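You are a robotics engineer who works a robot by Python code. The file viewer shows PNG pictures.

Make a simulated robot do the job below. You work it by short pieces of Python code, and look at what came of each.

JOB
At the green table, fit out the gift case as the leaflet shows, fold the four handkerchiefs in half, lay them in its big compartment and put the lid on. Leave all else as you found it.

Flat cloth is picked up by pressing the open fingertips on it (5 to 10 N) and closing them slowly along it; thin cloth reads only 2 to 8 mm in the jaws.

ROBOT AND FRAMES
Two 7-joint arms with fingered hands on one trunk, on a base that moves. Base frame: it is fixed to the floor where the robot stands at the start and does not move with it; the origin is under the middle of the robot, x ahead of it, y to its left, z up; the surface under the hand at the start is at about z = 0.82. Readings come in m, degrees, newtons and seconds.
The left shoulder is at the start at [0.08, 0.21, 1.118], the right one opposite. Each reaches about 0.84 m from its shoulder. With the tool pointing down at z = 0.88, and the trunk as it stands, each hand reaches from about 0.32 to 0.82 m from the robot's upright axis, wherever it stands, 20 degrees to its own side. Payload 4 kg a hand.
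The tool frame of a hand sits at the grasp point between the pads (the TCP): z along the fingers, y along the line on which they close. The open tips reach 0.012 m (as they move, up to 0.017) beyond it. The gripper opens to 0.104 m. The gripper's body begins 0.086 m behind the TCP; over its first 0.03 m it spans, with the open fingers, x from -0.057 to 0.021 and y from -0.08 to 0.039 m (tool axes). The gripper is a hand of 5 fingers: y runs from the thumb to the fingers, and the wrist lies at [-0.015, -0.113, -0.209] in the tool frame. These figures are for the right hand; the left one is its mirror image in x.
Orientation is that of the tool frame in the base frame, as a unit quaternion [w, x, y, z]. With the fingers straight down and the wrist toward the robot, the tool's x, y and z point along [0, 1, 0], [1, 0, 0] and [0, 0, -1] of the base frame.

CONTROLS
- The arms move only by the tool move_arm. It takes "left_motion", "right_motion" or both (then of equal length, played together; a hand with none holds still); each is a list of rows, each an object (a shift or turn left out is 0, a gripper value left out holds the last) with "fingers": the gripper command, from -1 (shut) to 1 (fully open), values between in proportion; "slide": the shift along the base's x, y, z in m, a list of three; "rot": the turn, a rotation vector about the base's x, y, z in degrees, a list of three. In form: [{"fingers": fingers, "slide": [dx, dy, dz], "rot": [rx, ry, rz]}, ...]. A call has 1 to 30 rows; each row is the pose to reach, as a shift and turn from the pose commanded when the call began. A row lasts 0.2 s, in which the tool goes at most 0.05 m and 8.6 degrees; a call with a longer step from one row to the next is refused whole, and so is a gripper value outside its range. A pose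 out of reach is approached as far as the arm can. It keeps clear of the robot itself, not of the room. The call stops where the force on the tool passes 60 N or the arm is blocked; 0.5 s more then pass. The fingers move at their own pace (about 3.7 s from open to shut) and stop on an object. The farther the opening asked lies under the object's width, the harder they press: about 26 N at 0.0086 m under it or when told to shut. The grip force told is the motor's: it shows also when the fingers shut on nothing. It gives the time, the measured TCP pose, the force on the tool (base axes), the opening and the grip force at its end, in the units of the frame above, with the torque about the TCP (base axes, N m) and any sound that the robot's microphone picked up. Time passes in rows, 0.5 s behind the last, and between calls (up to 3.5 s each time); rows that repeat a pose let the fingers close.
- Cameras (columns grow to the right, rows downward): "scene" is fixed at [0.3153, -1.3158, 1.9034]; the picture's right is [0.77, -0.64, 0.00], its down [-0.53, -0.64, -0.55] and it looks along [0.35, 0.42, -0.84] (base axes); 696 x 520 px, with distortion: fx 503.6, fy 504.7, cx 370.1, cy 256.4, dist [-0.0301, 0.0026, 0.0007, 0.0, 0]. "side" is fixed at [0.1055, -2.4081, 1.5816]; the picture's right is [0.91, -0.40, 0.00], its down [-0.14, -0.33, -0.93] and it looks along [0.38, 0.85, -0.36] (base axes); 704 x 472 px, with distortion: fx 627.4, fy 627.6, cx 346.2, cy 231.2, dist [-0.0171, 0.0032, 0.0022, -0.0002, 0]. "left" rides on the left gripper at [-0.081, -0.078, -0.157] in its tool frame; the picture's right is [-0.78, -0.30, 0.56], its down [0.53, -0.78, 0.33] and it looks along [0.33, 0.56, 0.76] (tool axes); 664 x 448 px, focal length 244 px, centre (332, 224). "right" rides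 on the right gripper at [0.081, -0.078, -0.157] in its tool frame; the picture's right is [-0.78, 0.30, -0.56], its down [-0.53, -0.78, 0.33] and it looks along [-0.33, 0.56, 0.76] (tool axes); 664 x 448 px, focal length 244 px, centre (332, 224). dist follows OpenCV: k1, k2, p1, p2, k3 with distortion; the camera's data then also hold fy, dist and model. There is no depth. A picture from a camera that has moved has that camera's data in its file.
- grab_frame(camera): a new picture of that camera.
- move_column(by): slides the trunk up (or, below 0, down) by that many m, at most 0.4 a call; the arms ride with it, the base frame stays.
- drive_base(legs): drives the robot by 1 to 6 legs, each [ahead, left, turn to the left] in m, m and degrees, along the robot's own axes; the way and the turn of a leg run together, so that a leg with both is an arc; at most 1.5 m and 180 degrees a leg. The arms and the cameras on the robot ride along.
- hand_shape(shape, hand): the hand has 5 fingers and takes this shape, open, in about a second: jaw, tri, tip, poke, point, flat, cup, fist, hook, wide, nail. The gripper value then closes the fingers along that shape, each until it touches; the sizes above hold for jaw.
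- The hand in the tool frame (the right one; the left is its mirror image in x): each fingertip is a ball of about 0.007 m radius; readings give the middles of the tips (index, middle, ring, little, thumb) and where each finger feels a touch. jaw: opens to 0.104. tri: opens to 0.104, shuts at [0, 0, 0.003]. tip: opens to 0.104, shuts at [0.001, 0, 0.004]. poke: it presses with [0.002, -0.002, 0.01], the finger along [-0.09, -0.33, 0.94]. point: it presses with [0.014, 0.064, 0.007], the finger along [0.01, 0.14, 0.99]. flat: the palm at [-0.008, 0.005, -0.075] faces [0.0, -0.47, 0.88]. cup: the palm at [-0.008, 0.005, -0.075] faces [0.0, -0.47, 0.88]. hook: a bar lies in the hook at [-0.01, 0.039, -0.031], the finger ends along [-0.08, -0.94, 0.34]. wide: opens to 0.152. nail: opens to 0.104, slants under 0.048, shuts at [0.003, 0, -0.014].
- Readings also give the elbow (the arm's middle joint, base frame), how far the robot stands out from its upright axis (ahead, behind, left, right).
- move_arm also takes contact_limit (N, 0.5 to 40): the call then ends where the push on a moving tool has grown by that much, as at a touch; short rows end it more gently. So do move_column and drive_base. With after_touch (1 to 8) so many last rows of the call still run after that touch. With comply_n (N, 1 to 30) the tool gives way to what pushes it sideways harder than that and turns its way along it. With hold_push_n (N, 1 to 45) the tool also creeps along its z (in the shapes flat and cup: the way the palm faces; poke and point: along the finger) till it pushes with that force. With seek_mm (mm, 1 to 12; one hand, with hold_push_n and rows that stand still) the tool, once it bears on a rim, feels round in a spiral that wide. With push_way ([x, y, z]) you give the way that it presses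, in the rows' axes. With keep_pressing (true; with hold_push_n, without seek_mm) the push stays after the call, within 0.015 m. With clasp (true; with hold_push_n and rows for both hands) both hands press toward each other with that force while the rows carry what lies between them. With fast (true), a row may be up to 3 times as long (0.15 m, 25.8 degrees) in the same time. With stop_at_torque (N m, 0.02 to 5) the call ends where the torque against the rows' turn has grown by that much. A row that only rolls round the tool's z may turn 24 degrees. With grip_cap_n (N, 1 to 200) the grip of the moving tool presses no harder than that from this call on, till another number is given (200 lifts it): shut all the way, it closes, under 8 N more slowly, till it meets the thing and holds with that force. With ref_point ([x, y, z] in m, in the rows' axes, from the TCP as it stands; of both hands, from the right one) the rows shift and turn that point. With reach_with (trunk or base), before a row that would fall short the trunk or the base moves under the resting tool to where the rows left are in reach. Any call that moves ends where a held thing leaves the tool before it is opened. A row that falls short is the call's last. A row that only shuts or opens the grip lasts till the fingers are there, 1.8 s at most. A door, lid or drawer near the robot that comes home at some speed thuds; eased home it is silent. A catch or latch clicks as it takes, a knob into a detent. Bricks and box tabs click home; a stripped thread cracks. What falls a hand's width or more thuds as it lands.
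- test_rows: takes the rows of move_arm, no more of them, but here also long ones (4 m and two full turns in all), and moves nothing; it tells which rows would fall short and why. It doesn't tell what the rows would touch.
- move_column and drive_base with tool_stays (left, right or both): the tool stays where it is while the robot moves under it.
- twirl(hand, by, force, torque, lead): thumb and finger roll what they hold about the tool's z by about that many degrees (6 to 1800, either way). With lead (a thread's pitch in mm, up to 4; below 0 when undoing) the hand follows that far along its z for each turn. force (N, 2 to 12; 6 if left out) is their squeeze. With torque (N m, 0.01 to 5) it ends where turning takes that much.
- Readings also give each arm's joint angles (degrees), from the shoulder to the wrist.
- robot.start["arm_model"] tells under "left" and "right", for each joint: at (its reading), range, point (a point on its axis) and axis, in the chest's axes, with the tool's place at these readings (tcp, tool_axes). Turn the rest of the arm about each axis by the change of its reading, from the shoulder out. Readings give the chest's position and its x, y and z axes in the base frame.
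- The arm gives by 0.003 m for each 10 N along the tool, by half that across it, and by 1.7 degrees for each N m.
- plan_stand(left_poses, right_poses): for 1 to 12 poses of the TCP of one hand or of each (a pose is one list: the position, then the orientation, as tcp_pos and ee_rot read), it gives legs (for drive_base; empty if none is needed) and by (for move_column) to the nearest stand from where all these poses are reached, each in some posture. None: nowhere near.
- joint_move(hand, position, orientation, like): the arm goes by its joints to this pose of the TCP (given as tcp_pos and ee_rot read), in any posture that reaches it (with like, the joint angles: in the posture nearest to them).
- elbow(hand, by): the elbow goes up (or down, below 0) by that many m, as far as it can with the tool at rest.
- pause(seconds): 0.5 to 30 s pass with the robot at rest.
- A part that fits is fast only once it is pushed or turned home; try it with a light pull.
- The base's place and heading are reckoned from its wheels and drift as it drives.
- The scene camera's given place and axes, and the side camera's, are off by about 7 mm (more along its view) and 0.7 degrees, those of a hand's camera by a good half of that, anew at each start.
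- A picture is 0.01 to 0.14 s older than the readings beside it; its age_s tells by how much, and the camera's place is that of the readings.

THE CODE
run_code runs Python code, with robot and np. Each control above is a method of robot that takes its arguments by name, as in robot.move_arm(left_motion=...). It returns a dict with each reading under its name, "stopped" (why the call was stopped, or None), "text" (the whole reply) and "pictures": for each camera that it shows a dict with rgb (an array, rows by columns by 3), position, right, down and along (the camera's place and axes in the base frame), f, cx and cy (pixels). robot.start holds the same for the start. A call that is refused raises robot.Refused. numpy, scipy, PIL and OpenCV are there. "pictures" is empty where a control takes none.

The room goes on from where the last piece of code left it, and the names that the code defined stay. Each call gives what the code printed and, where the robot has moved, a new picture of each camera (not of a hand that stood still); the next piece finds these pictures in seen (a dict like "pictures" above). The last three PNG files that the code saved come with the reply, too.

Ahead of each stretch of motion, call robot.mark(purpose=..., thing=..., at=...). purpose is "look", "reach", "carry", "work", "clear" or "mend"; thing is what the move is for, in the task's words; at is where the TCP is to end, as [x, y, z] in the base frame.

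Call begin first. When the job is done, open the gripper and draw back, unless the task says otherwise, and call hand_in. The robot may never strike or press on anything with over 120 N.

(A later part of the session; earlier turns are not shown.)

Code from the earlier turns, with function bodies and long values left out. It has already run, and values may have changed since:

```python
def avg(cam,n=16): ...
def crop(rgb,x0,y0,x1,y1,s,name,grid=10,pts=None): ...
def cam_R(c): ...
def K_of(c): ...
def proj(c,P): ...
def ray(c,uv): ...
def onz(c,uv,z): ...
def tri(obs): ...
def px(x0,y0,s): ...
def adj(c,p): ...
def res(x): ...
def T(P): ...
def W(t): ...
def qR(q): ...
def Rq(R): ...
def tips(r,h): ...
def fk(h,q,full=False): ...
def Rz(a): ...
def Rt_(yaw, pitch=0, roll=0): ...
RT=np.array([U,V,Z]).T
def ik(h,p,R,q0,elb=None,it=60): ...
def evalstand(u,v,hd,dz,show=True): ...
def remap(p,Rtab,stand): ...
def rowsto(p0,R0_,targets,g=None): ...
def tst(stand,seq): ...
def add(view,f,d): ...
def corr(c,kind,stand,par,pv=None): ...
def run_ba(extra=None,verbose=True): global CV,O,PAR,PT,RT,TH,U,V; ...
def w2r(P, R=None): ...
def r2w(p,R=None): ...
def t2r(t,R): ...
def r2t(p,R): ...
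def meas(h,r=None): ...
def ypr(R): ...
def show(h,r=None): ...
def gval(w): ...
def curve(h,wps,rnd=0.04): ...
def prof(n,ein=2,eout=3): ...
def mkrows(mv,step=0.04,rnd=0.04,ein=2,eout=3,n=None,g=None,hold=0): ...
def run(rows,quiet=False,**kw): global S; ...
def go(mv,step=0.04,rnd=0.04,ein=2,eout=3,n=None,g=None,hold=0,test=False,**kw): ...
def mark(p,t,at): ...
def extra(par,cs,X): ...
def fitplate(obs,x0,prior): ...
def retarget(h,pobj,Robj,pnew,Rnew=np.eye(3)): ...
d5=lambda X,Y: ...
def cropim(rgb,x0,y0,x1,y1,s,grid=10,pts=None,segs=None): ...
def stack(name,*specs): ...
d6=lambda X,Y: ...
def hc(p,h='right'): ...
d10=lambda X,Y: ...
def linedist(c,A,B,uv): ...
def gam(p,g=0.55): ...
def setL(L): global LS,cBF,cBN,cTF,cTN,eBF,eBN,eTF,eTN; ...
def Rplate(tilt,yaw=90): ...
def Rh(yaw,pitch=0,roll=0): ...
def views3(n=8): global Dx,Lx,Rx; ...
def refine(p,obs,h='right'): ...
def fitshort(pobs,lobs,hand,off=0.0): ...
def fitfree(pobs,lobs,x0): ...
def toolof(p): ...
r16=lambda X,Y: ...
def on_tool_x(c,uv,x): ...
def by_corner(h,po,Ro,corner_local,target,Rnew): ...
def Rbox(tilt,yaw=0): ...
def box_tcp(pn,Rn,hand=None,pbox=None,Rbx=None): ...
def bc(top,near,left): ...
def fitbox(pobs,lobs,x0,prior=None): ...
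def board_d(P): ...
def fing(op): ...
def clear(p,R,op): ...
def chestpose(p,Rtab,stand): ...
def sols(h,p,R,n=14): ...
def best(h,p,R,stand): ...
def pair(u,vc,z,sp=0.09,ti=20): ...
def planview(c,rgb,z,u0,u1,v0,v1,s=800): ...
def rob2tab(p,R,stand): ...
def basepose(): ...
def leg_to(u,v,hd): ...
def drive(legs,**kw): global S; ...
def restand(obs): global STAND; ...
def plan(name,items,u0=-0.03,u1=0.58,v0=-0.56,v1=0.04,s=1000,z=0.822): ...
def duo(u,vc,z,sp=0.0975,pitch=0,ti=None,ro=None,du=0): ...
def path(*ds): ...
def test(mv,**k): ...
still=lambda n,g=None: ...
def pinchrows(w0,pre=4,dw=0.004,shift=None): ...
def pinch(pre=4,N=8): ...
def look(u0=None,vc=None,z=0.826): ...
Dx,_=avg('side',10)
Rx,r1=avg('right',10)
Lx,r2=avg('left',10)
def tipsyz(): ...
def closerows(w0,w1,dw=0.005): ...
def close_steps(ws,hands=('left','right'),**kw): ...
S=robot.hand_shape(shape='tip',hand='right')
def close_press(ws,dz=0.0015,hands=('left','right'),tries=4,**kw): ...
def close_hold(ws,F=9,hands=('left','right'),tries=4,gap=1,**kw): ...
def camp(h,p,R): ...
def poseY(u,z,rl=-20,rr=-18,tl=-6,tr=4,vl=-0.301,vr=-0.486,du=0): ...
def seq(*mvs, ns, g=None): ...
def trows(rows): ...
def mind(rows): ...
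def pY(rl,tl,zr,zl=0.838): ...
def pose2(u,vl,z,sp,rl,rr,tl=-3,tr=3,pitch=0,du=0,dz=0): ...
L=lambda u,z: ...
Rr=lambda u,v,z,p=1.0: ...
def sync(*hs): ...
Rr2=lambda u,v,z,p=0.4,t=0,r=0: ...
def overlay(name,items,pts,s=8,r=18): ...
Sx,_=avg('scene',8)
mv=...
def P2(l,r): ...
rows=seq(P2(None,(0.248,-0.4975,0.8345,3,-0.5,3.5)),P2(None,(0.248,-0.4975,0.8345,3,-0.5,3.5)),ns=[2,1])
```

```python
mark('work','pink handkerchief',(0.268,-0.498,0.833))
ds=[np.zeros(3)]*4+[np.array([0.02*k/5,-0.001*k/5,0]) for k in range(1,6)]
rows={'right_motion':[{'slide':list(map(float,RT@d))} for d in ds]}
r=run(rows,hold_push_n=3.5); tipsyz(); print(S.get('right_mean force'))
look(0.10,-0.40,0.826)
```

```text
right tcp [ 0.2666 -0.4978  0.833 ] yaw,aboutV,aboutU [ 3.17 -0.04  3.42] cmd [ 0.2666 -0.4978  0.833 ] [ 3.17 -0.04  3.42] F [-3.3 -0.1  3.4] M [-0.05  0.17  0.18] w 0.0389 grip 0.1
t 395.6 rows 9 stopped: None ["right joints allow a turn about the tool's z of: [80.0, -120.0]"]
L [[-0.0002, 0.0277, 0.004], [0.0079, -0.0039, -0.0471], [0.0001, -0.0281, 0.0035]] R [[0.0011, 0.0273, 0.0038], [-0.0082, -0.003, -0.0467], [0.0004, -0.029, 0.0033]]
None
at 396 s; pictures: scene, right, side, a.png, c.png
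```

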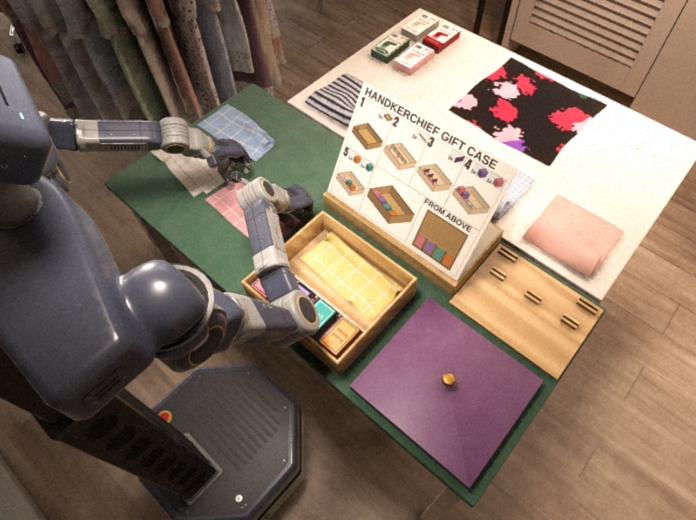

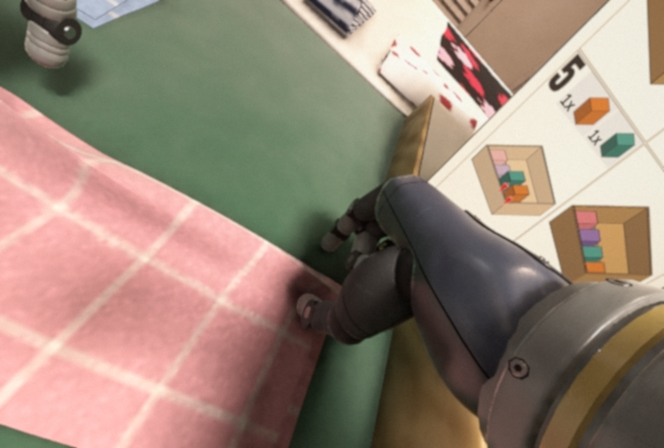

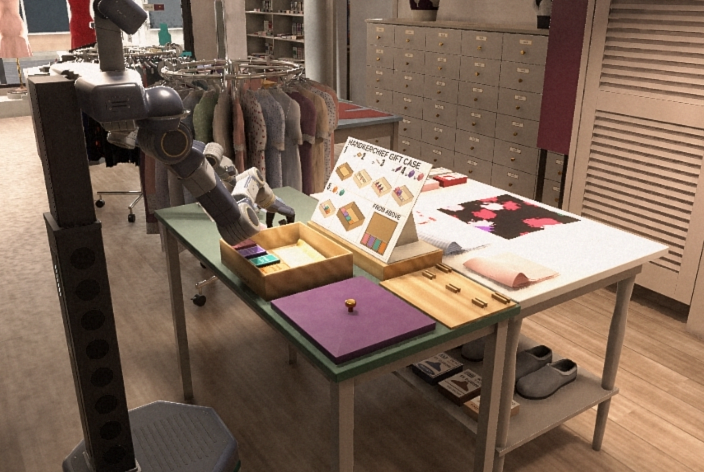

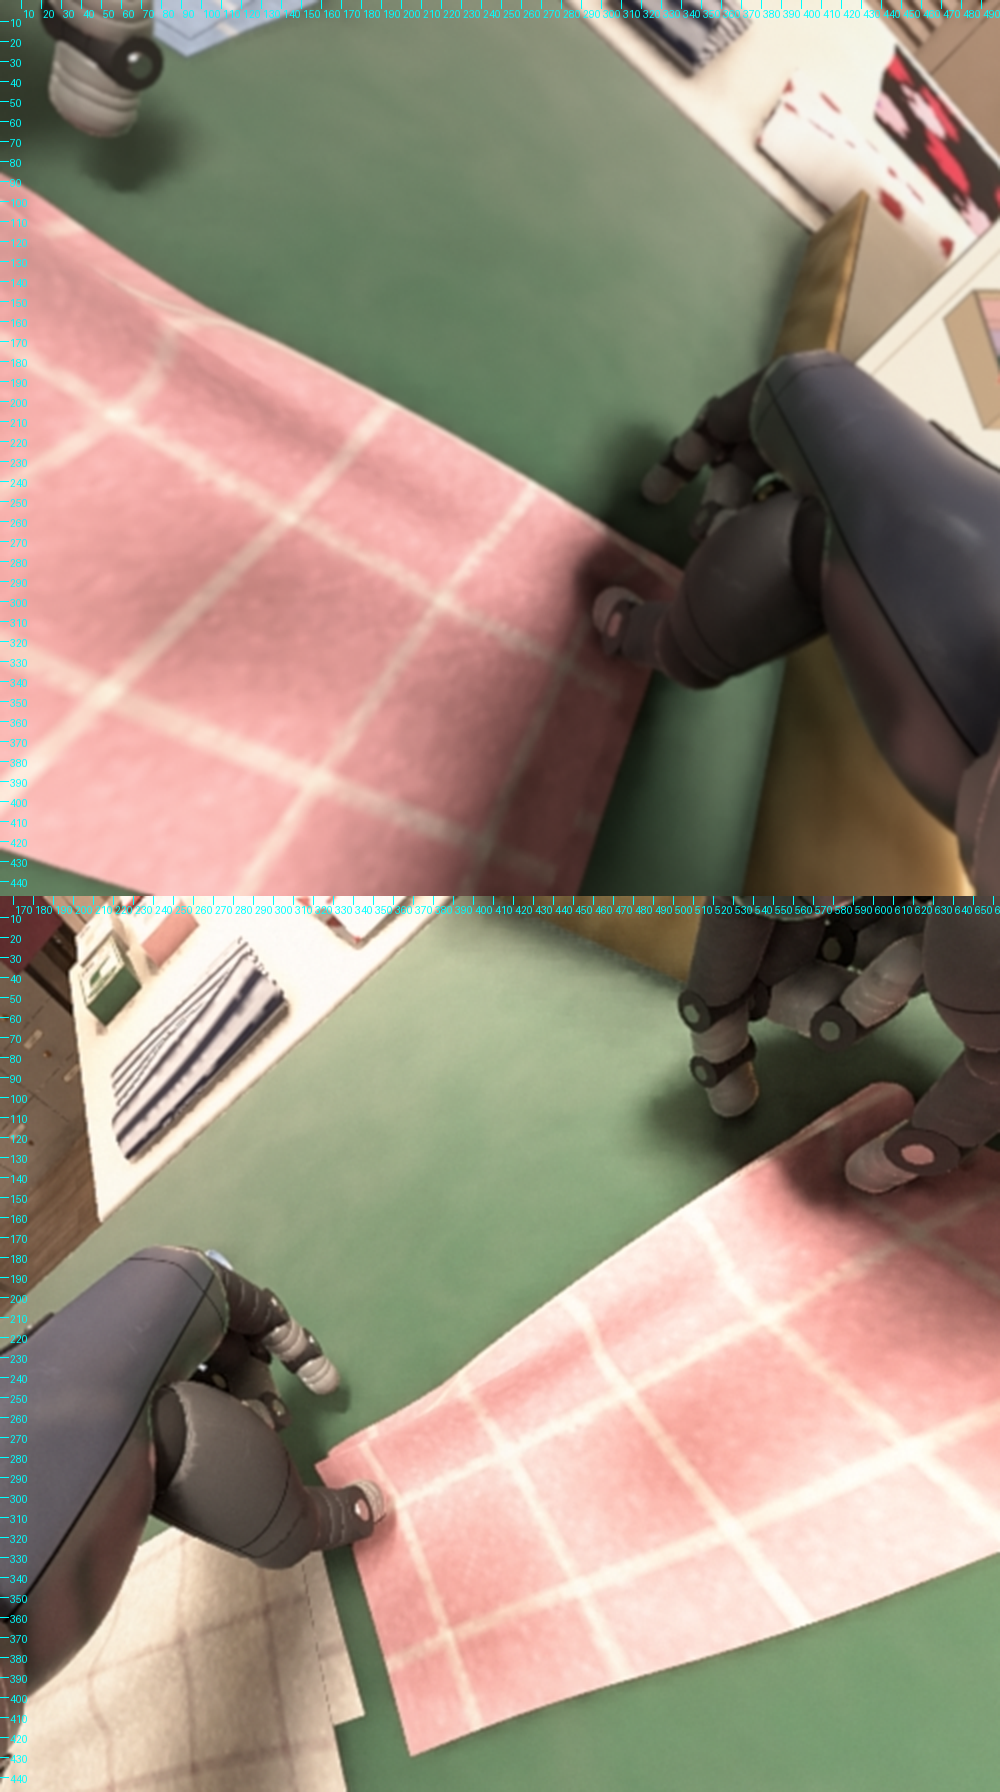

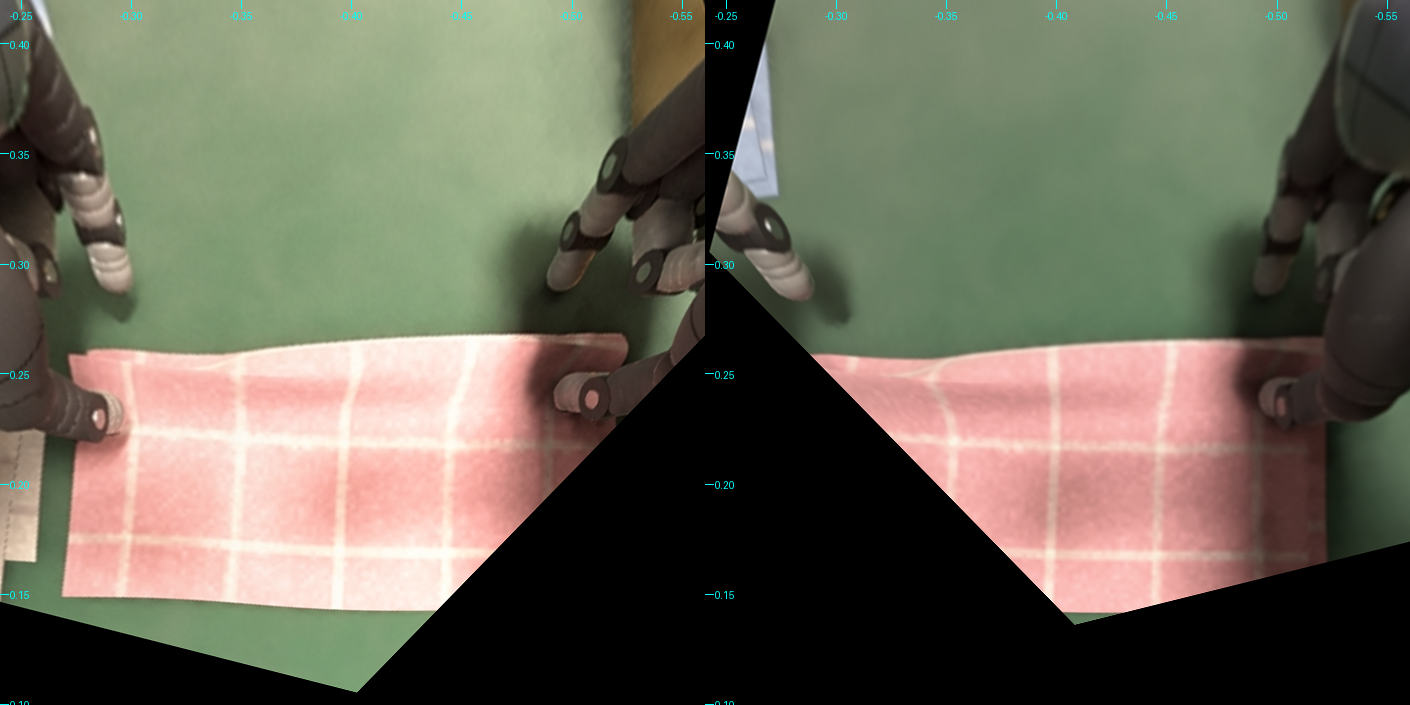

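```python
mark('work','pink handkerchief',(0.259,-0.498,0.832))
ws=[0.031,0.023,0.015,0.007,0,0]; us=[-0.002,-0.004,-0.006,-0.007,-0.007,-0.007]
rows={'right_motion':[{'slide':list(map(float,RT@[u_,0,0])),'fingers':gval(w) if w else -1} for w,u_ in zip(ws,us)]}
r=run(rows,hold_push_n=5,grip_cap_n=12); tipsyz()
mark('reach','pink handkerchief',(0.2505,-0.301,0.833))
sync('left')
rows=seq(P2((0.2505,-0.301,0.848),None),P2((0.2505,-0.301,0.836),None),ns=[1,2])
run(rows)
look(0.10,-0.40,0.826)
```

```text
right tcp [ 0.2615 -0.4975  0.8324] yaw,aboutV,aboutU [ 3.24 -0.63  3.6 ] cmd [ 0.2615 -0.4975  0.8324] [ 3.24 -0.63  3.6 ] F [2.  1.4 6.5] M [-0.1   0.37  0.15] w 0.0 grip 11.9
t 398.5 rows 6 stopped: None ["right joints allow a turn about the tool's z of: [80.0, -120.0]"]
L [[-0.0002, 0.0277, 0.004], [0.0079, -0.0039, -0.0471], [0.0001, -0.0281, 0.0035]] R [[0.0025, 0.0002, 0.0033], [-0.0092, -0.0031, -0.0555], [-0.0008, -0.0125, 0.0018]]
left tcp [ 0.2508 -0.3008  0.8361] yaw,aboutV,aboutU [-2.69  0.2  -3.56] cmd [ 0.2505 -0.301   0.836 ] [-3.   0.  -3.5] F [ 0.4  0.4 -1.9] M [-0.19 -0.06 -0.18] w 0.0379 grip 0.0
t 399.7 rows 3 stopped: None ["left joints allow a turn about the tool's z of: [10.0, -170.0]"]
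at 400 s; pictures: scene, right, left, side, a.png, c.png
```

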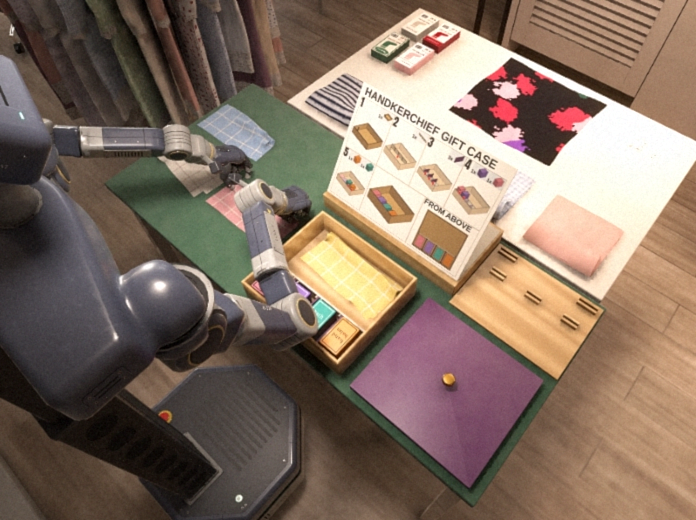

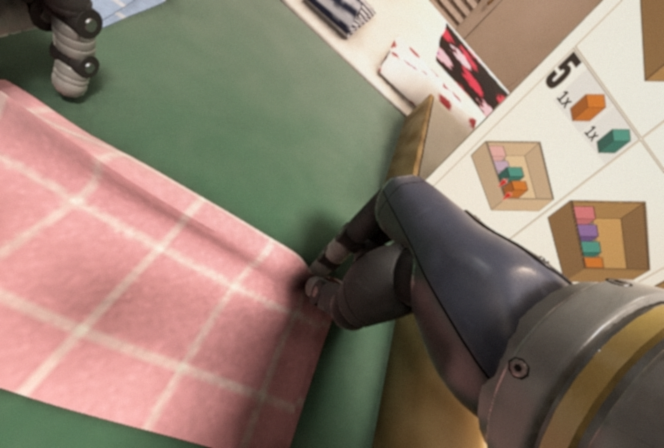

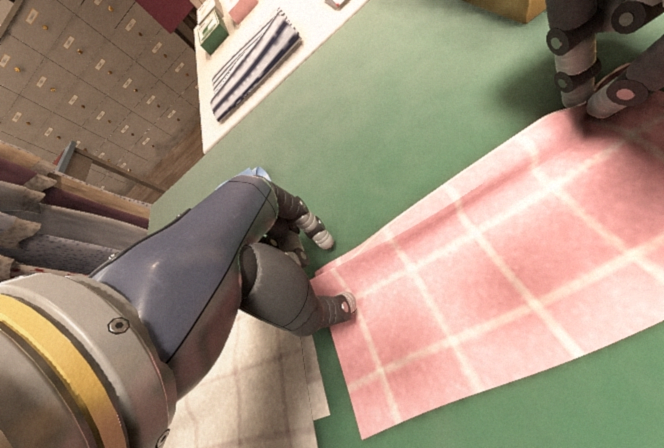

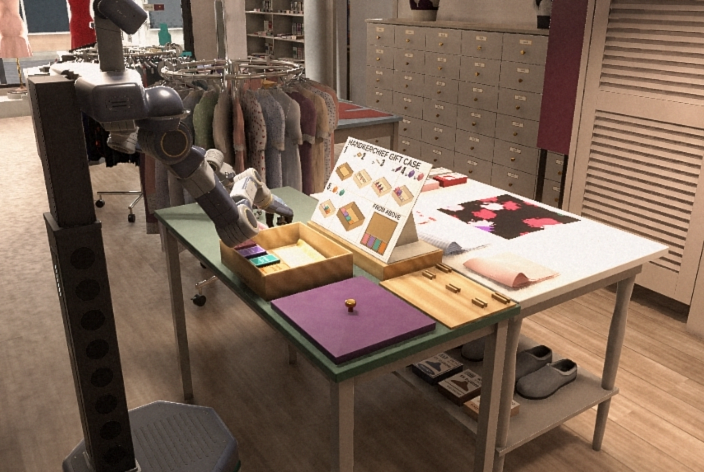

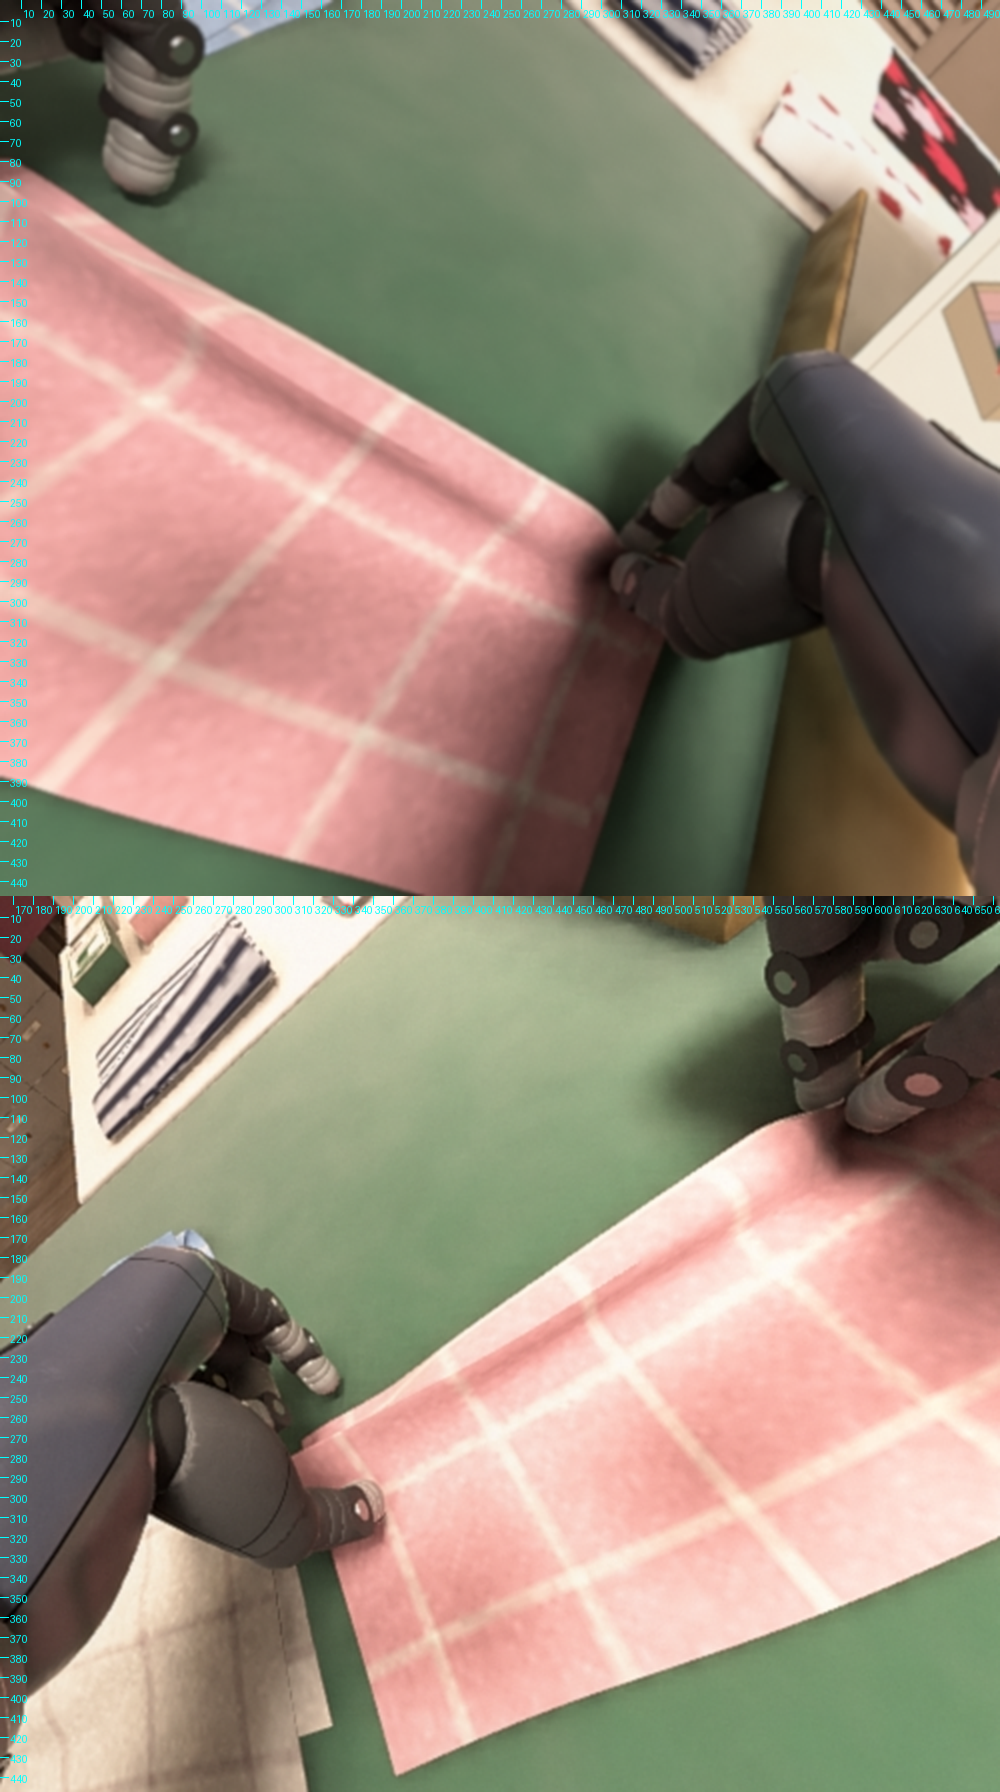

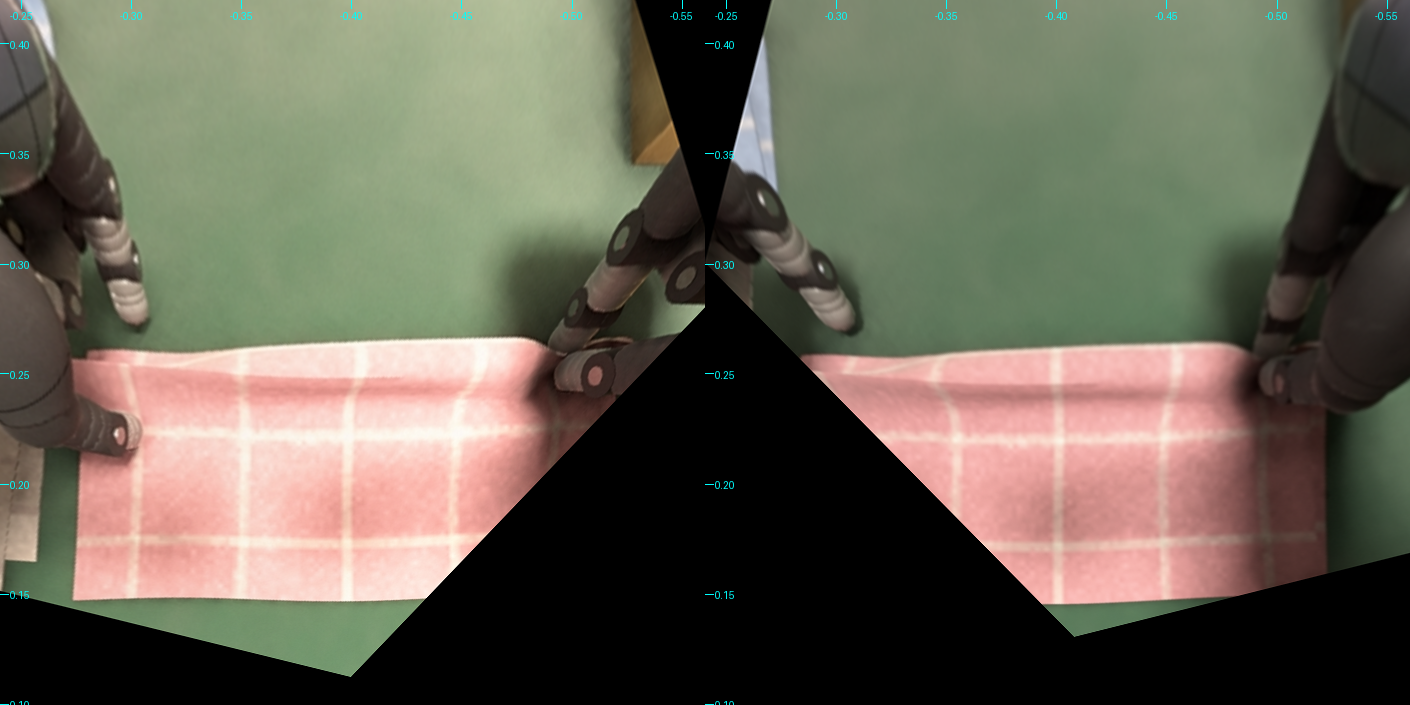

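```python
mark('work','pink handkerchief',(0.2505,-0.301,0.832))
rows={'left_motion':[{'slide':[0,0,-0.002]}]+[{'slide':[0,0,-0.003]}]*3}
r=run(rows,hold_push_n=5); tipsyz()
r=close_hold([0.030,0.022,0.014,0.006,0],F=5,hands=('left',),tries=2,grip_cap_n=12)
views3(); stack('b.png',(Lx,520,50,664,170,7),(Lx,270,220,414,330,7)); stack('a.png',(Rx,0,40,144,160,7),(Rx,250,220,394,330,7))
```

```text
left tcp [ 0.2505 -0.3017  0.8331] yaw,aboutV,aboutU [-2.7   0.52 -3.54] cmd [ 0.2505 -0.3017  0.8331] [-2.7   0.52 -3.54] F [-0.2  1.2  4.6] M [-0.17  0.3  -0.23] w 0.0409 grip 0.0
t 400.9 rows 4 stopped: None ["left joints allow a turn about the tool's z of: [10.0, -170.0]"]
L [[-0.0002, 0.0277, 0.004], [0.0079, -0.0039, -0.0471], [0.0002, -0.0288, 0.0033]] R [[0.0023, 0.0011, 0.0034], [-0.0086, -0.0024, -0.0588], [-0.0008, -0.0125, 0.0018]]
left tcp [ 0.2517 -0.3021  0.832 ] yaw,aboutV,aboutU [-2.68 -0.13 -3.58] cmd [ 0.2517 -0.3021  0.832 ] [-2.68 -0.13 -3.58] F [2.4 1.8 5. ] M [-0.39  0.05 -0.34] w 0.0093 grip 11.9
t 404.2 rows 5 stopped: None ["left joints allow a turn about the tool's z of: [10.0, -170.0]"]
L [[-0.0028, 0.0064, 0.0022], [0.0084, -0.0012, -0.0579], [-0.0006, -0.0088, -0.0002]] R [[0.0023, 0.0011, 0.0034], [-0.0086, -0.0024, -0.0588], [-0.0008, -0.0125, 0.0018]]
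at 404 s; pictures: scene, left, side, b.png, a.png
```

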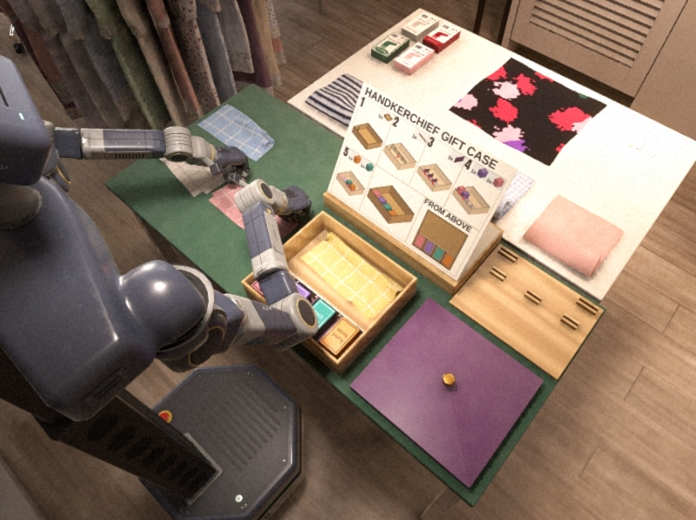

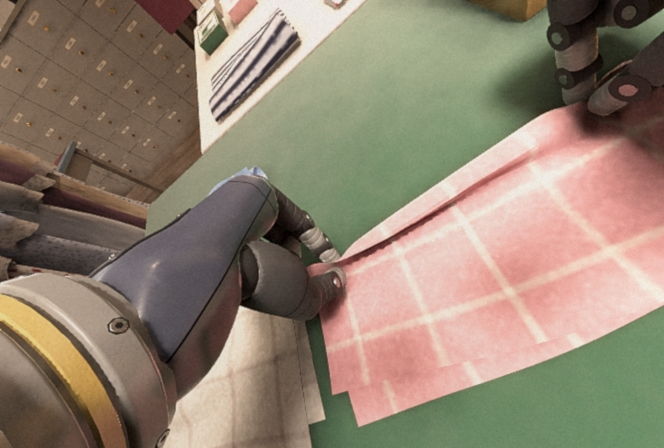

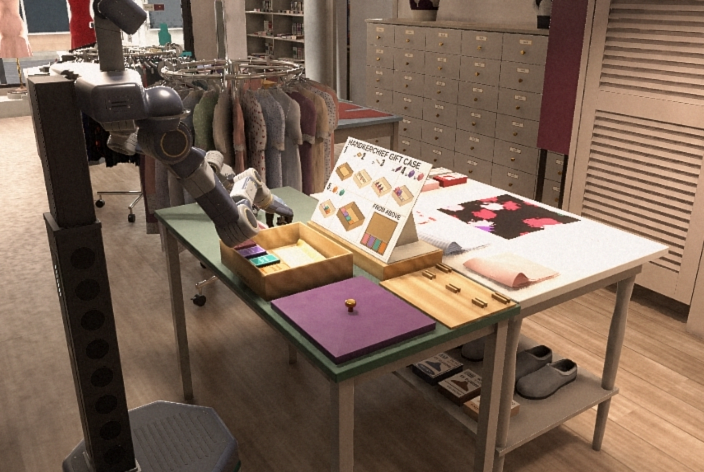

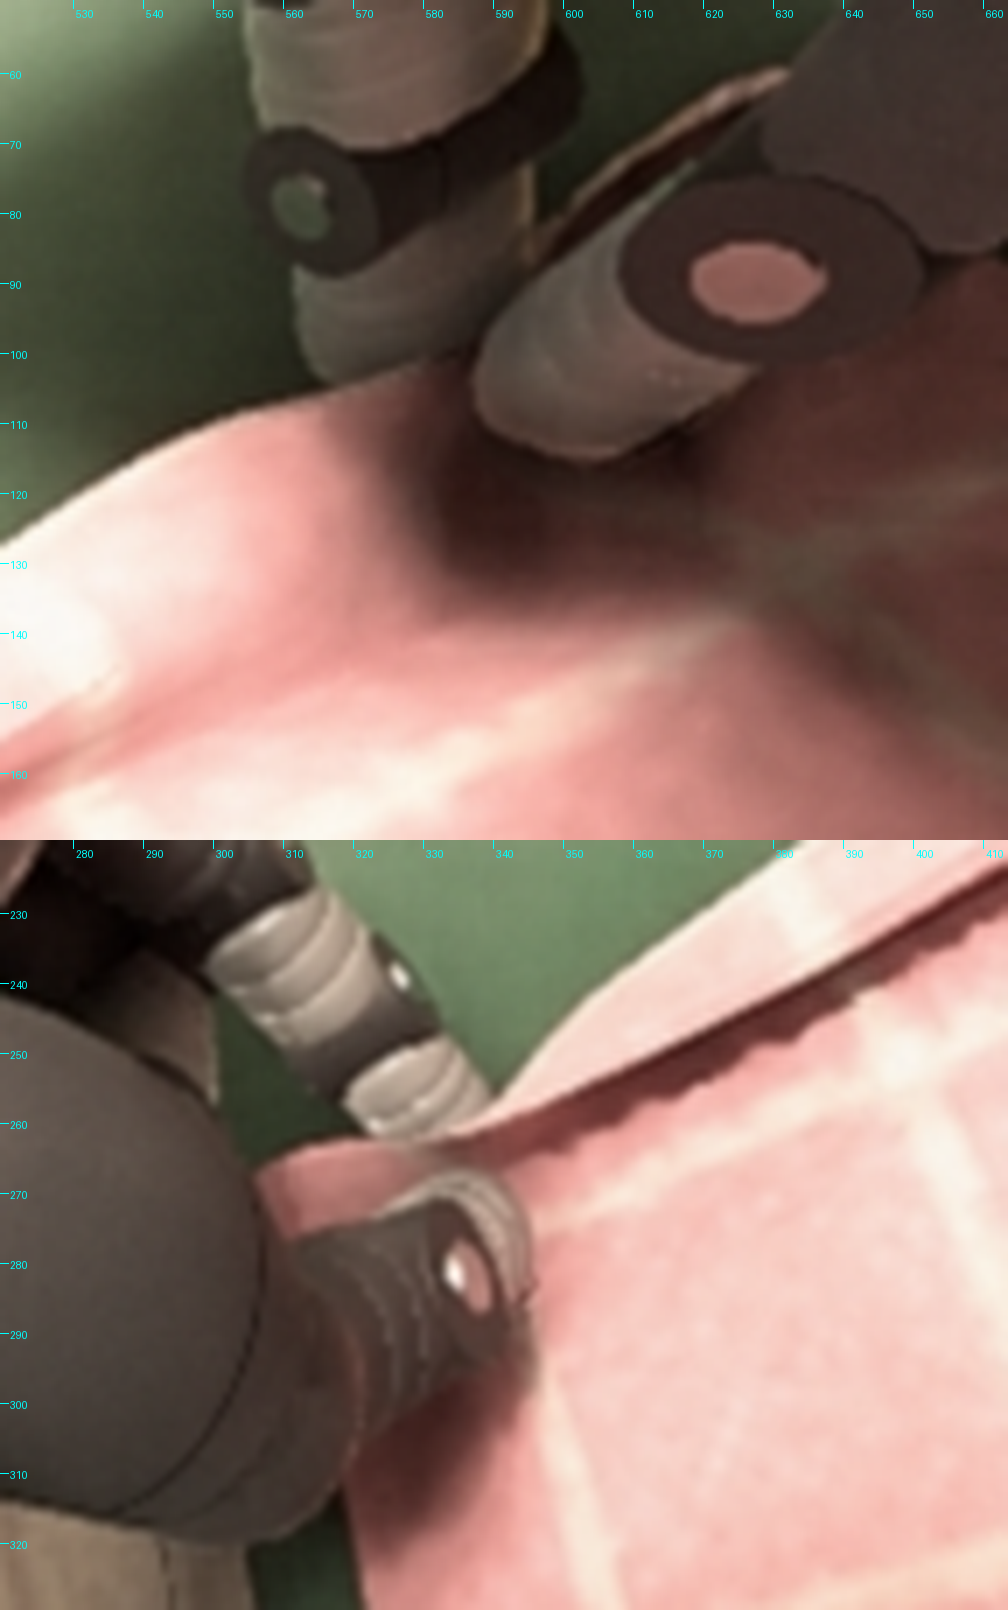

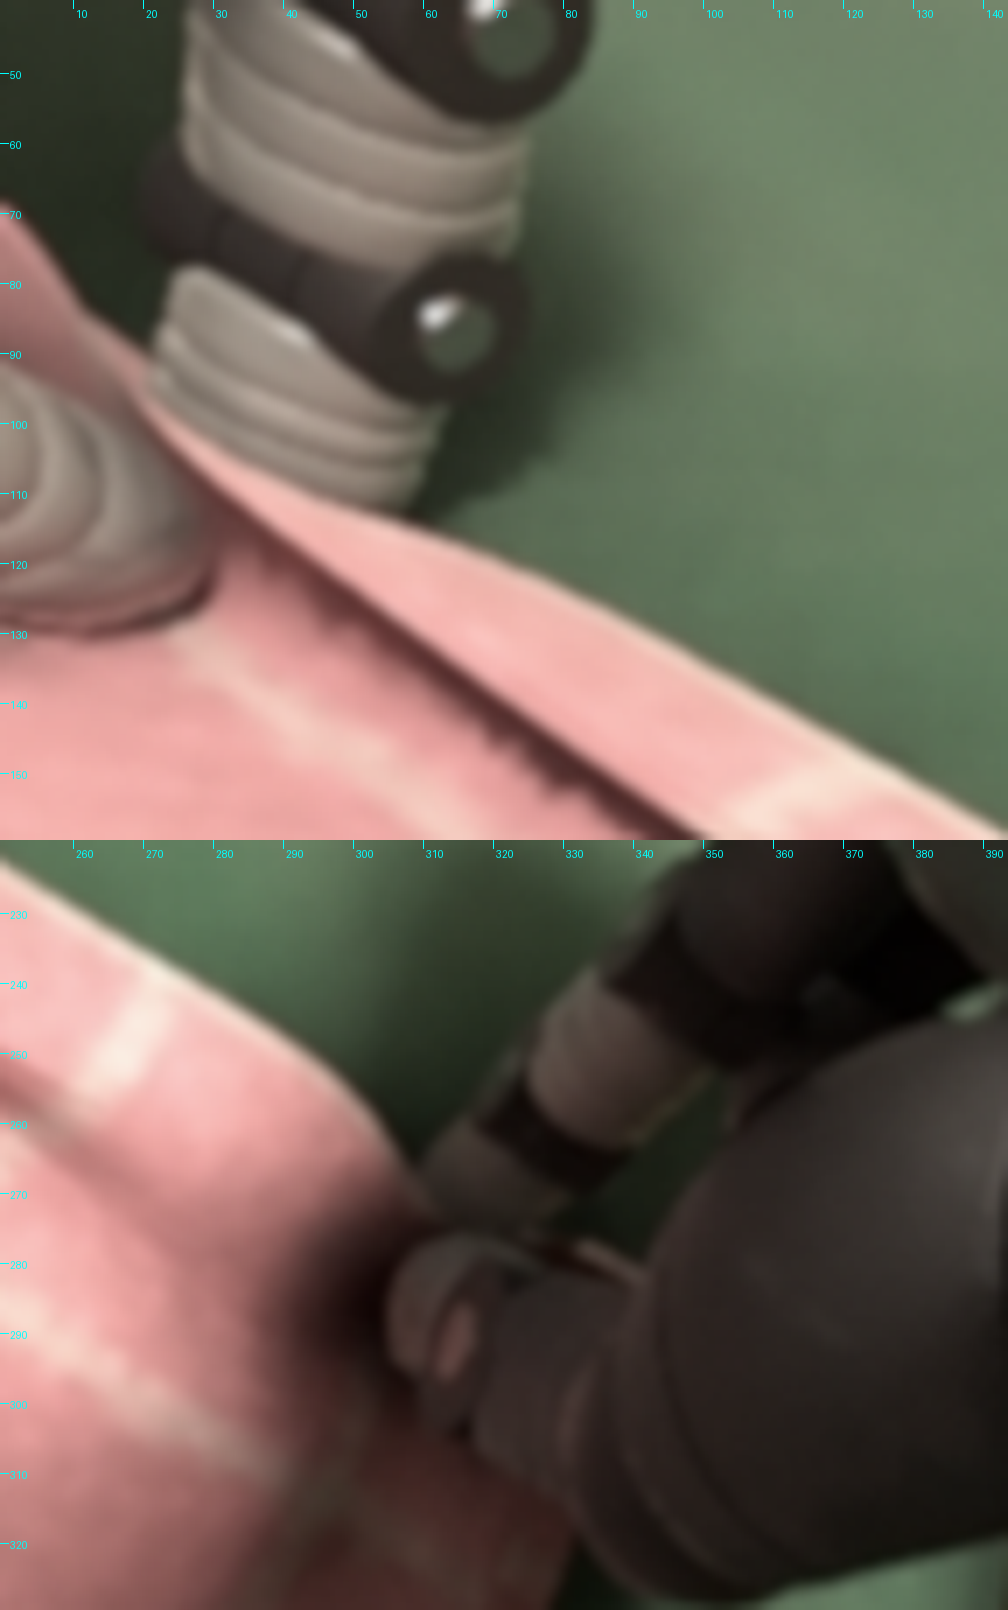

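```python
mark('carry','pink handkerchief',(0.25,-0.40,0.865))
sync()
rows=seq(P2((0.252,-0.302,0.842),(0.260,-0.4975,0.842)),P2((0.250,-0.302,0.865),(0.256,-0.4975,0.865)),ns=[3,3])
run(rows); tipsyz()
look(0.10,-0.40,0.826)
```

```text
left tcp [ 0.2492 -0.301   0.8615] yaw,aboutV,aboutU [-3.1   0.27 -3.64] cmd [ 0.25  -0.302  0.865] [-3.   0.  -3.5] F [ 2.4 -0.3 -1.7] M [-0.17  0.16 -0.39] w 0.0089 grip 11.9
right tcp [ 0.2557 -0.4988  0.8609] yaw,aboutV,aboutU [3.26 0.15 3.12] cmd [ 0.256  -0.4975  0.865 ] [3.  0.  3.5] F [ 1.1  0.5 -2.9] M [0.11 0.06 0.11] w 0.0 grip 12.4
t 406.0 rows 6 stopped: None ["left joints allow a turn about the tool's z of: [20.0, -160.0]", "right joints allow a turn about the tool's z of: [90.0, -130.0]"]
L [[-0.0028, 0.0064, 0.0022], [0.0084, -0.0012, -0.0579], [0.0002, -0.0077, 0.0009]] R [[0.0027, -0.0008, 0.0032], [-0.0086, -0.0024, -0.0588], [-0.0008, -0.0132, 0.0025]]
at 408 s; pictures: scene, right, left, side, a.png, c.png
```

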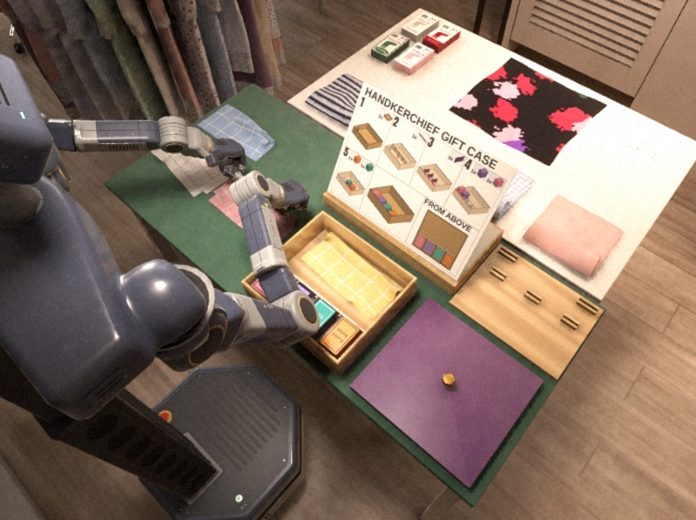

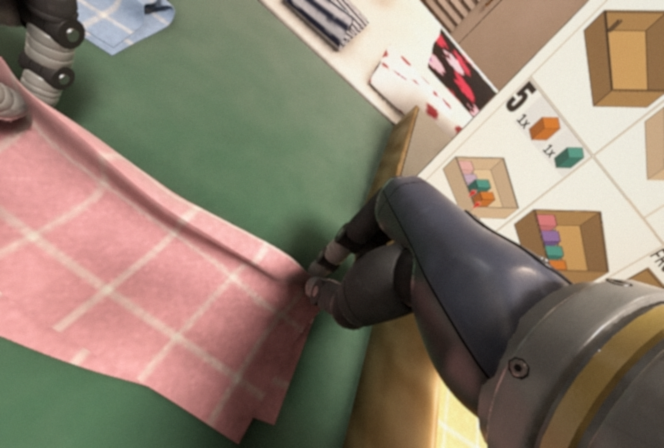

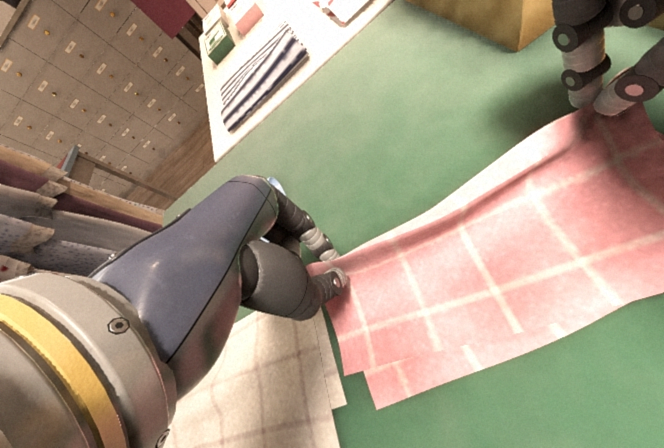

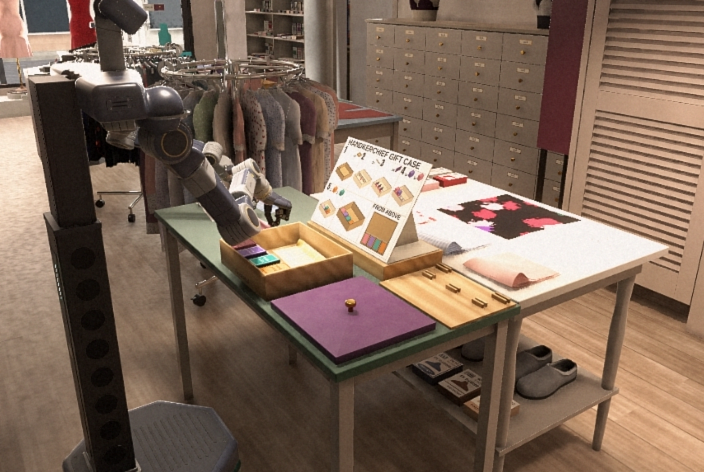

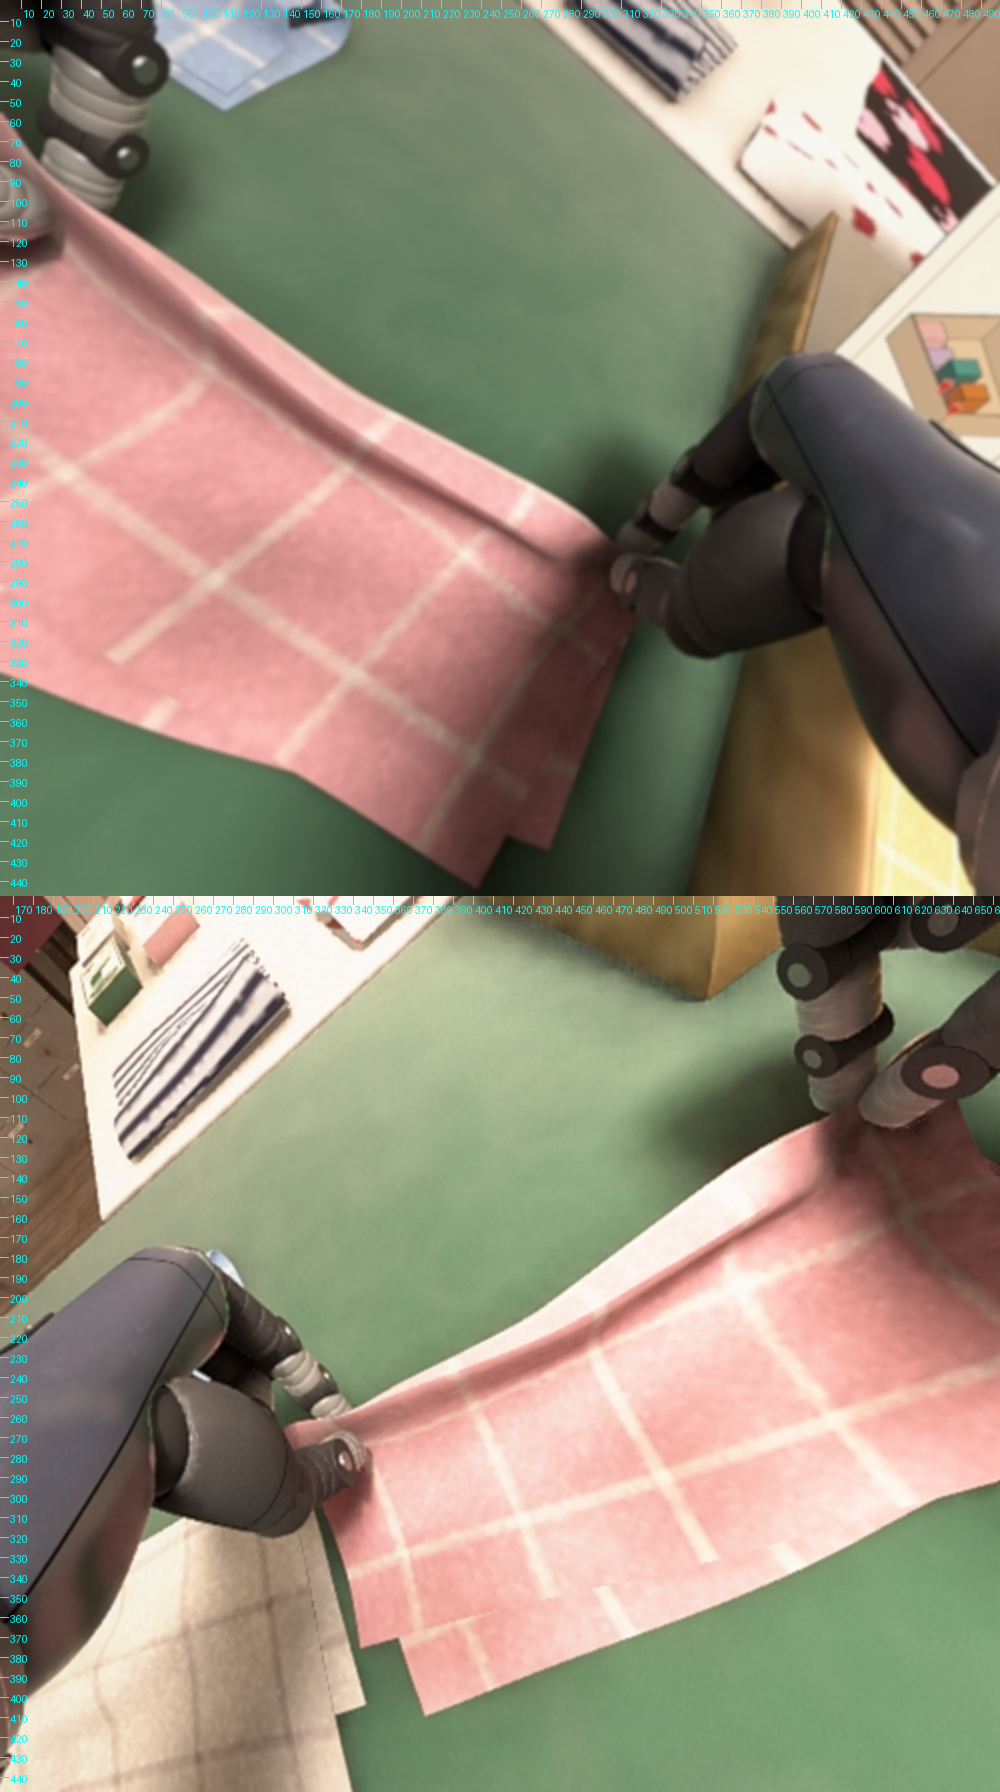

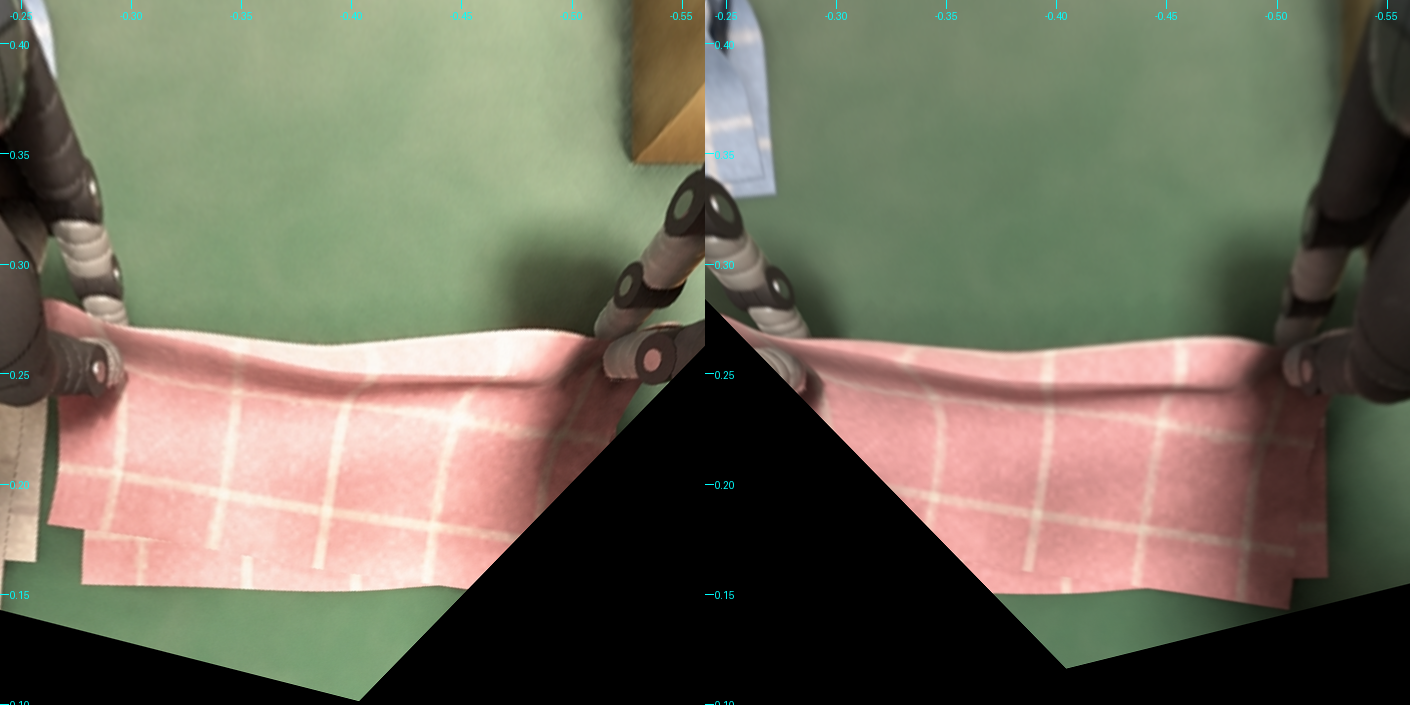

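```python
mark('carry','pink handkerchief',(0.17,-0.43,1.03))
sync()
mv=path(pose2(0.225,-0.302,0.925,0.196,-3.5,3.5,du=-0.002),pose2(0.185,-0.305,0.975,0.196,-4,4,du=-0.002),pose2(0.17,-0.335,1.03,0.196,-4,4,du=-0.002))
rows=mkrows(mv,step=0.022,ein=2,eout=4)
print(mind(rows))
if trows(rows): run(rows)
look(); Sx,_=avg('scene',6)
stack('b.png',(Dx,190,120,300,245,8))
```

```text
[0.063 0.063 0.063 0.063 0.063 0.064 0.064 0.065 0.065 0.065 0.065 0.065]
['every row is in reach']
left tcp [ 0.1675 -0.3351  1.0298] yaw,aboutV,aboutU [-3.08 -0.12 -3.9 ] cmd [ 0.168 -0.335  1.03 ] [-3.  0. -4.] F [ 1.6 -0.8 -2.9] M [-0.05  0.03 -0.26] w 0.0079 grip 12.3
right tcp [ 0.1718 -0.5302  1.0297] yaw,aboutV,aboutU [2.69 0.2  4.42] cmd [ 0.172 -0.531  1.03 ] [3. 0. 4.] F [ 2.   1.9 -4.3] M [ 0.03  0.01 -0.1 ] w 0.0 grip 11.8
t 410.8 rows 12 stopped: None ["left joints allow a turn about the tool's z of: [210.0, -120.0]", "right joints allow a turn about the tool's z of: [10.0, -230.0]"]
at 412 s; pictures: scene, right, left, side, a.png, b.png
```

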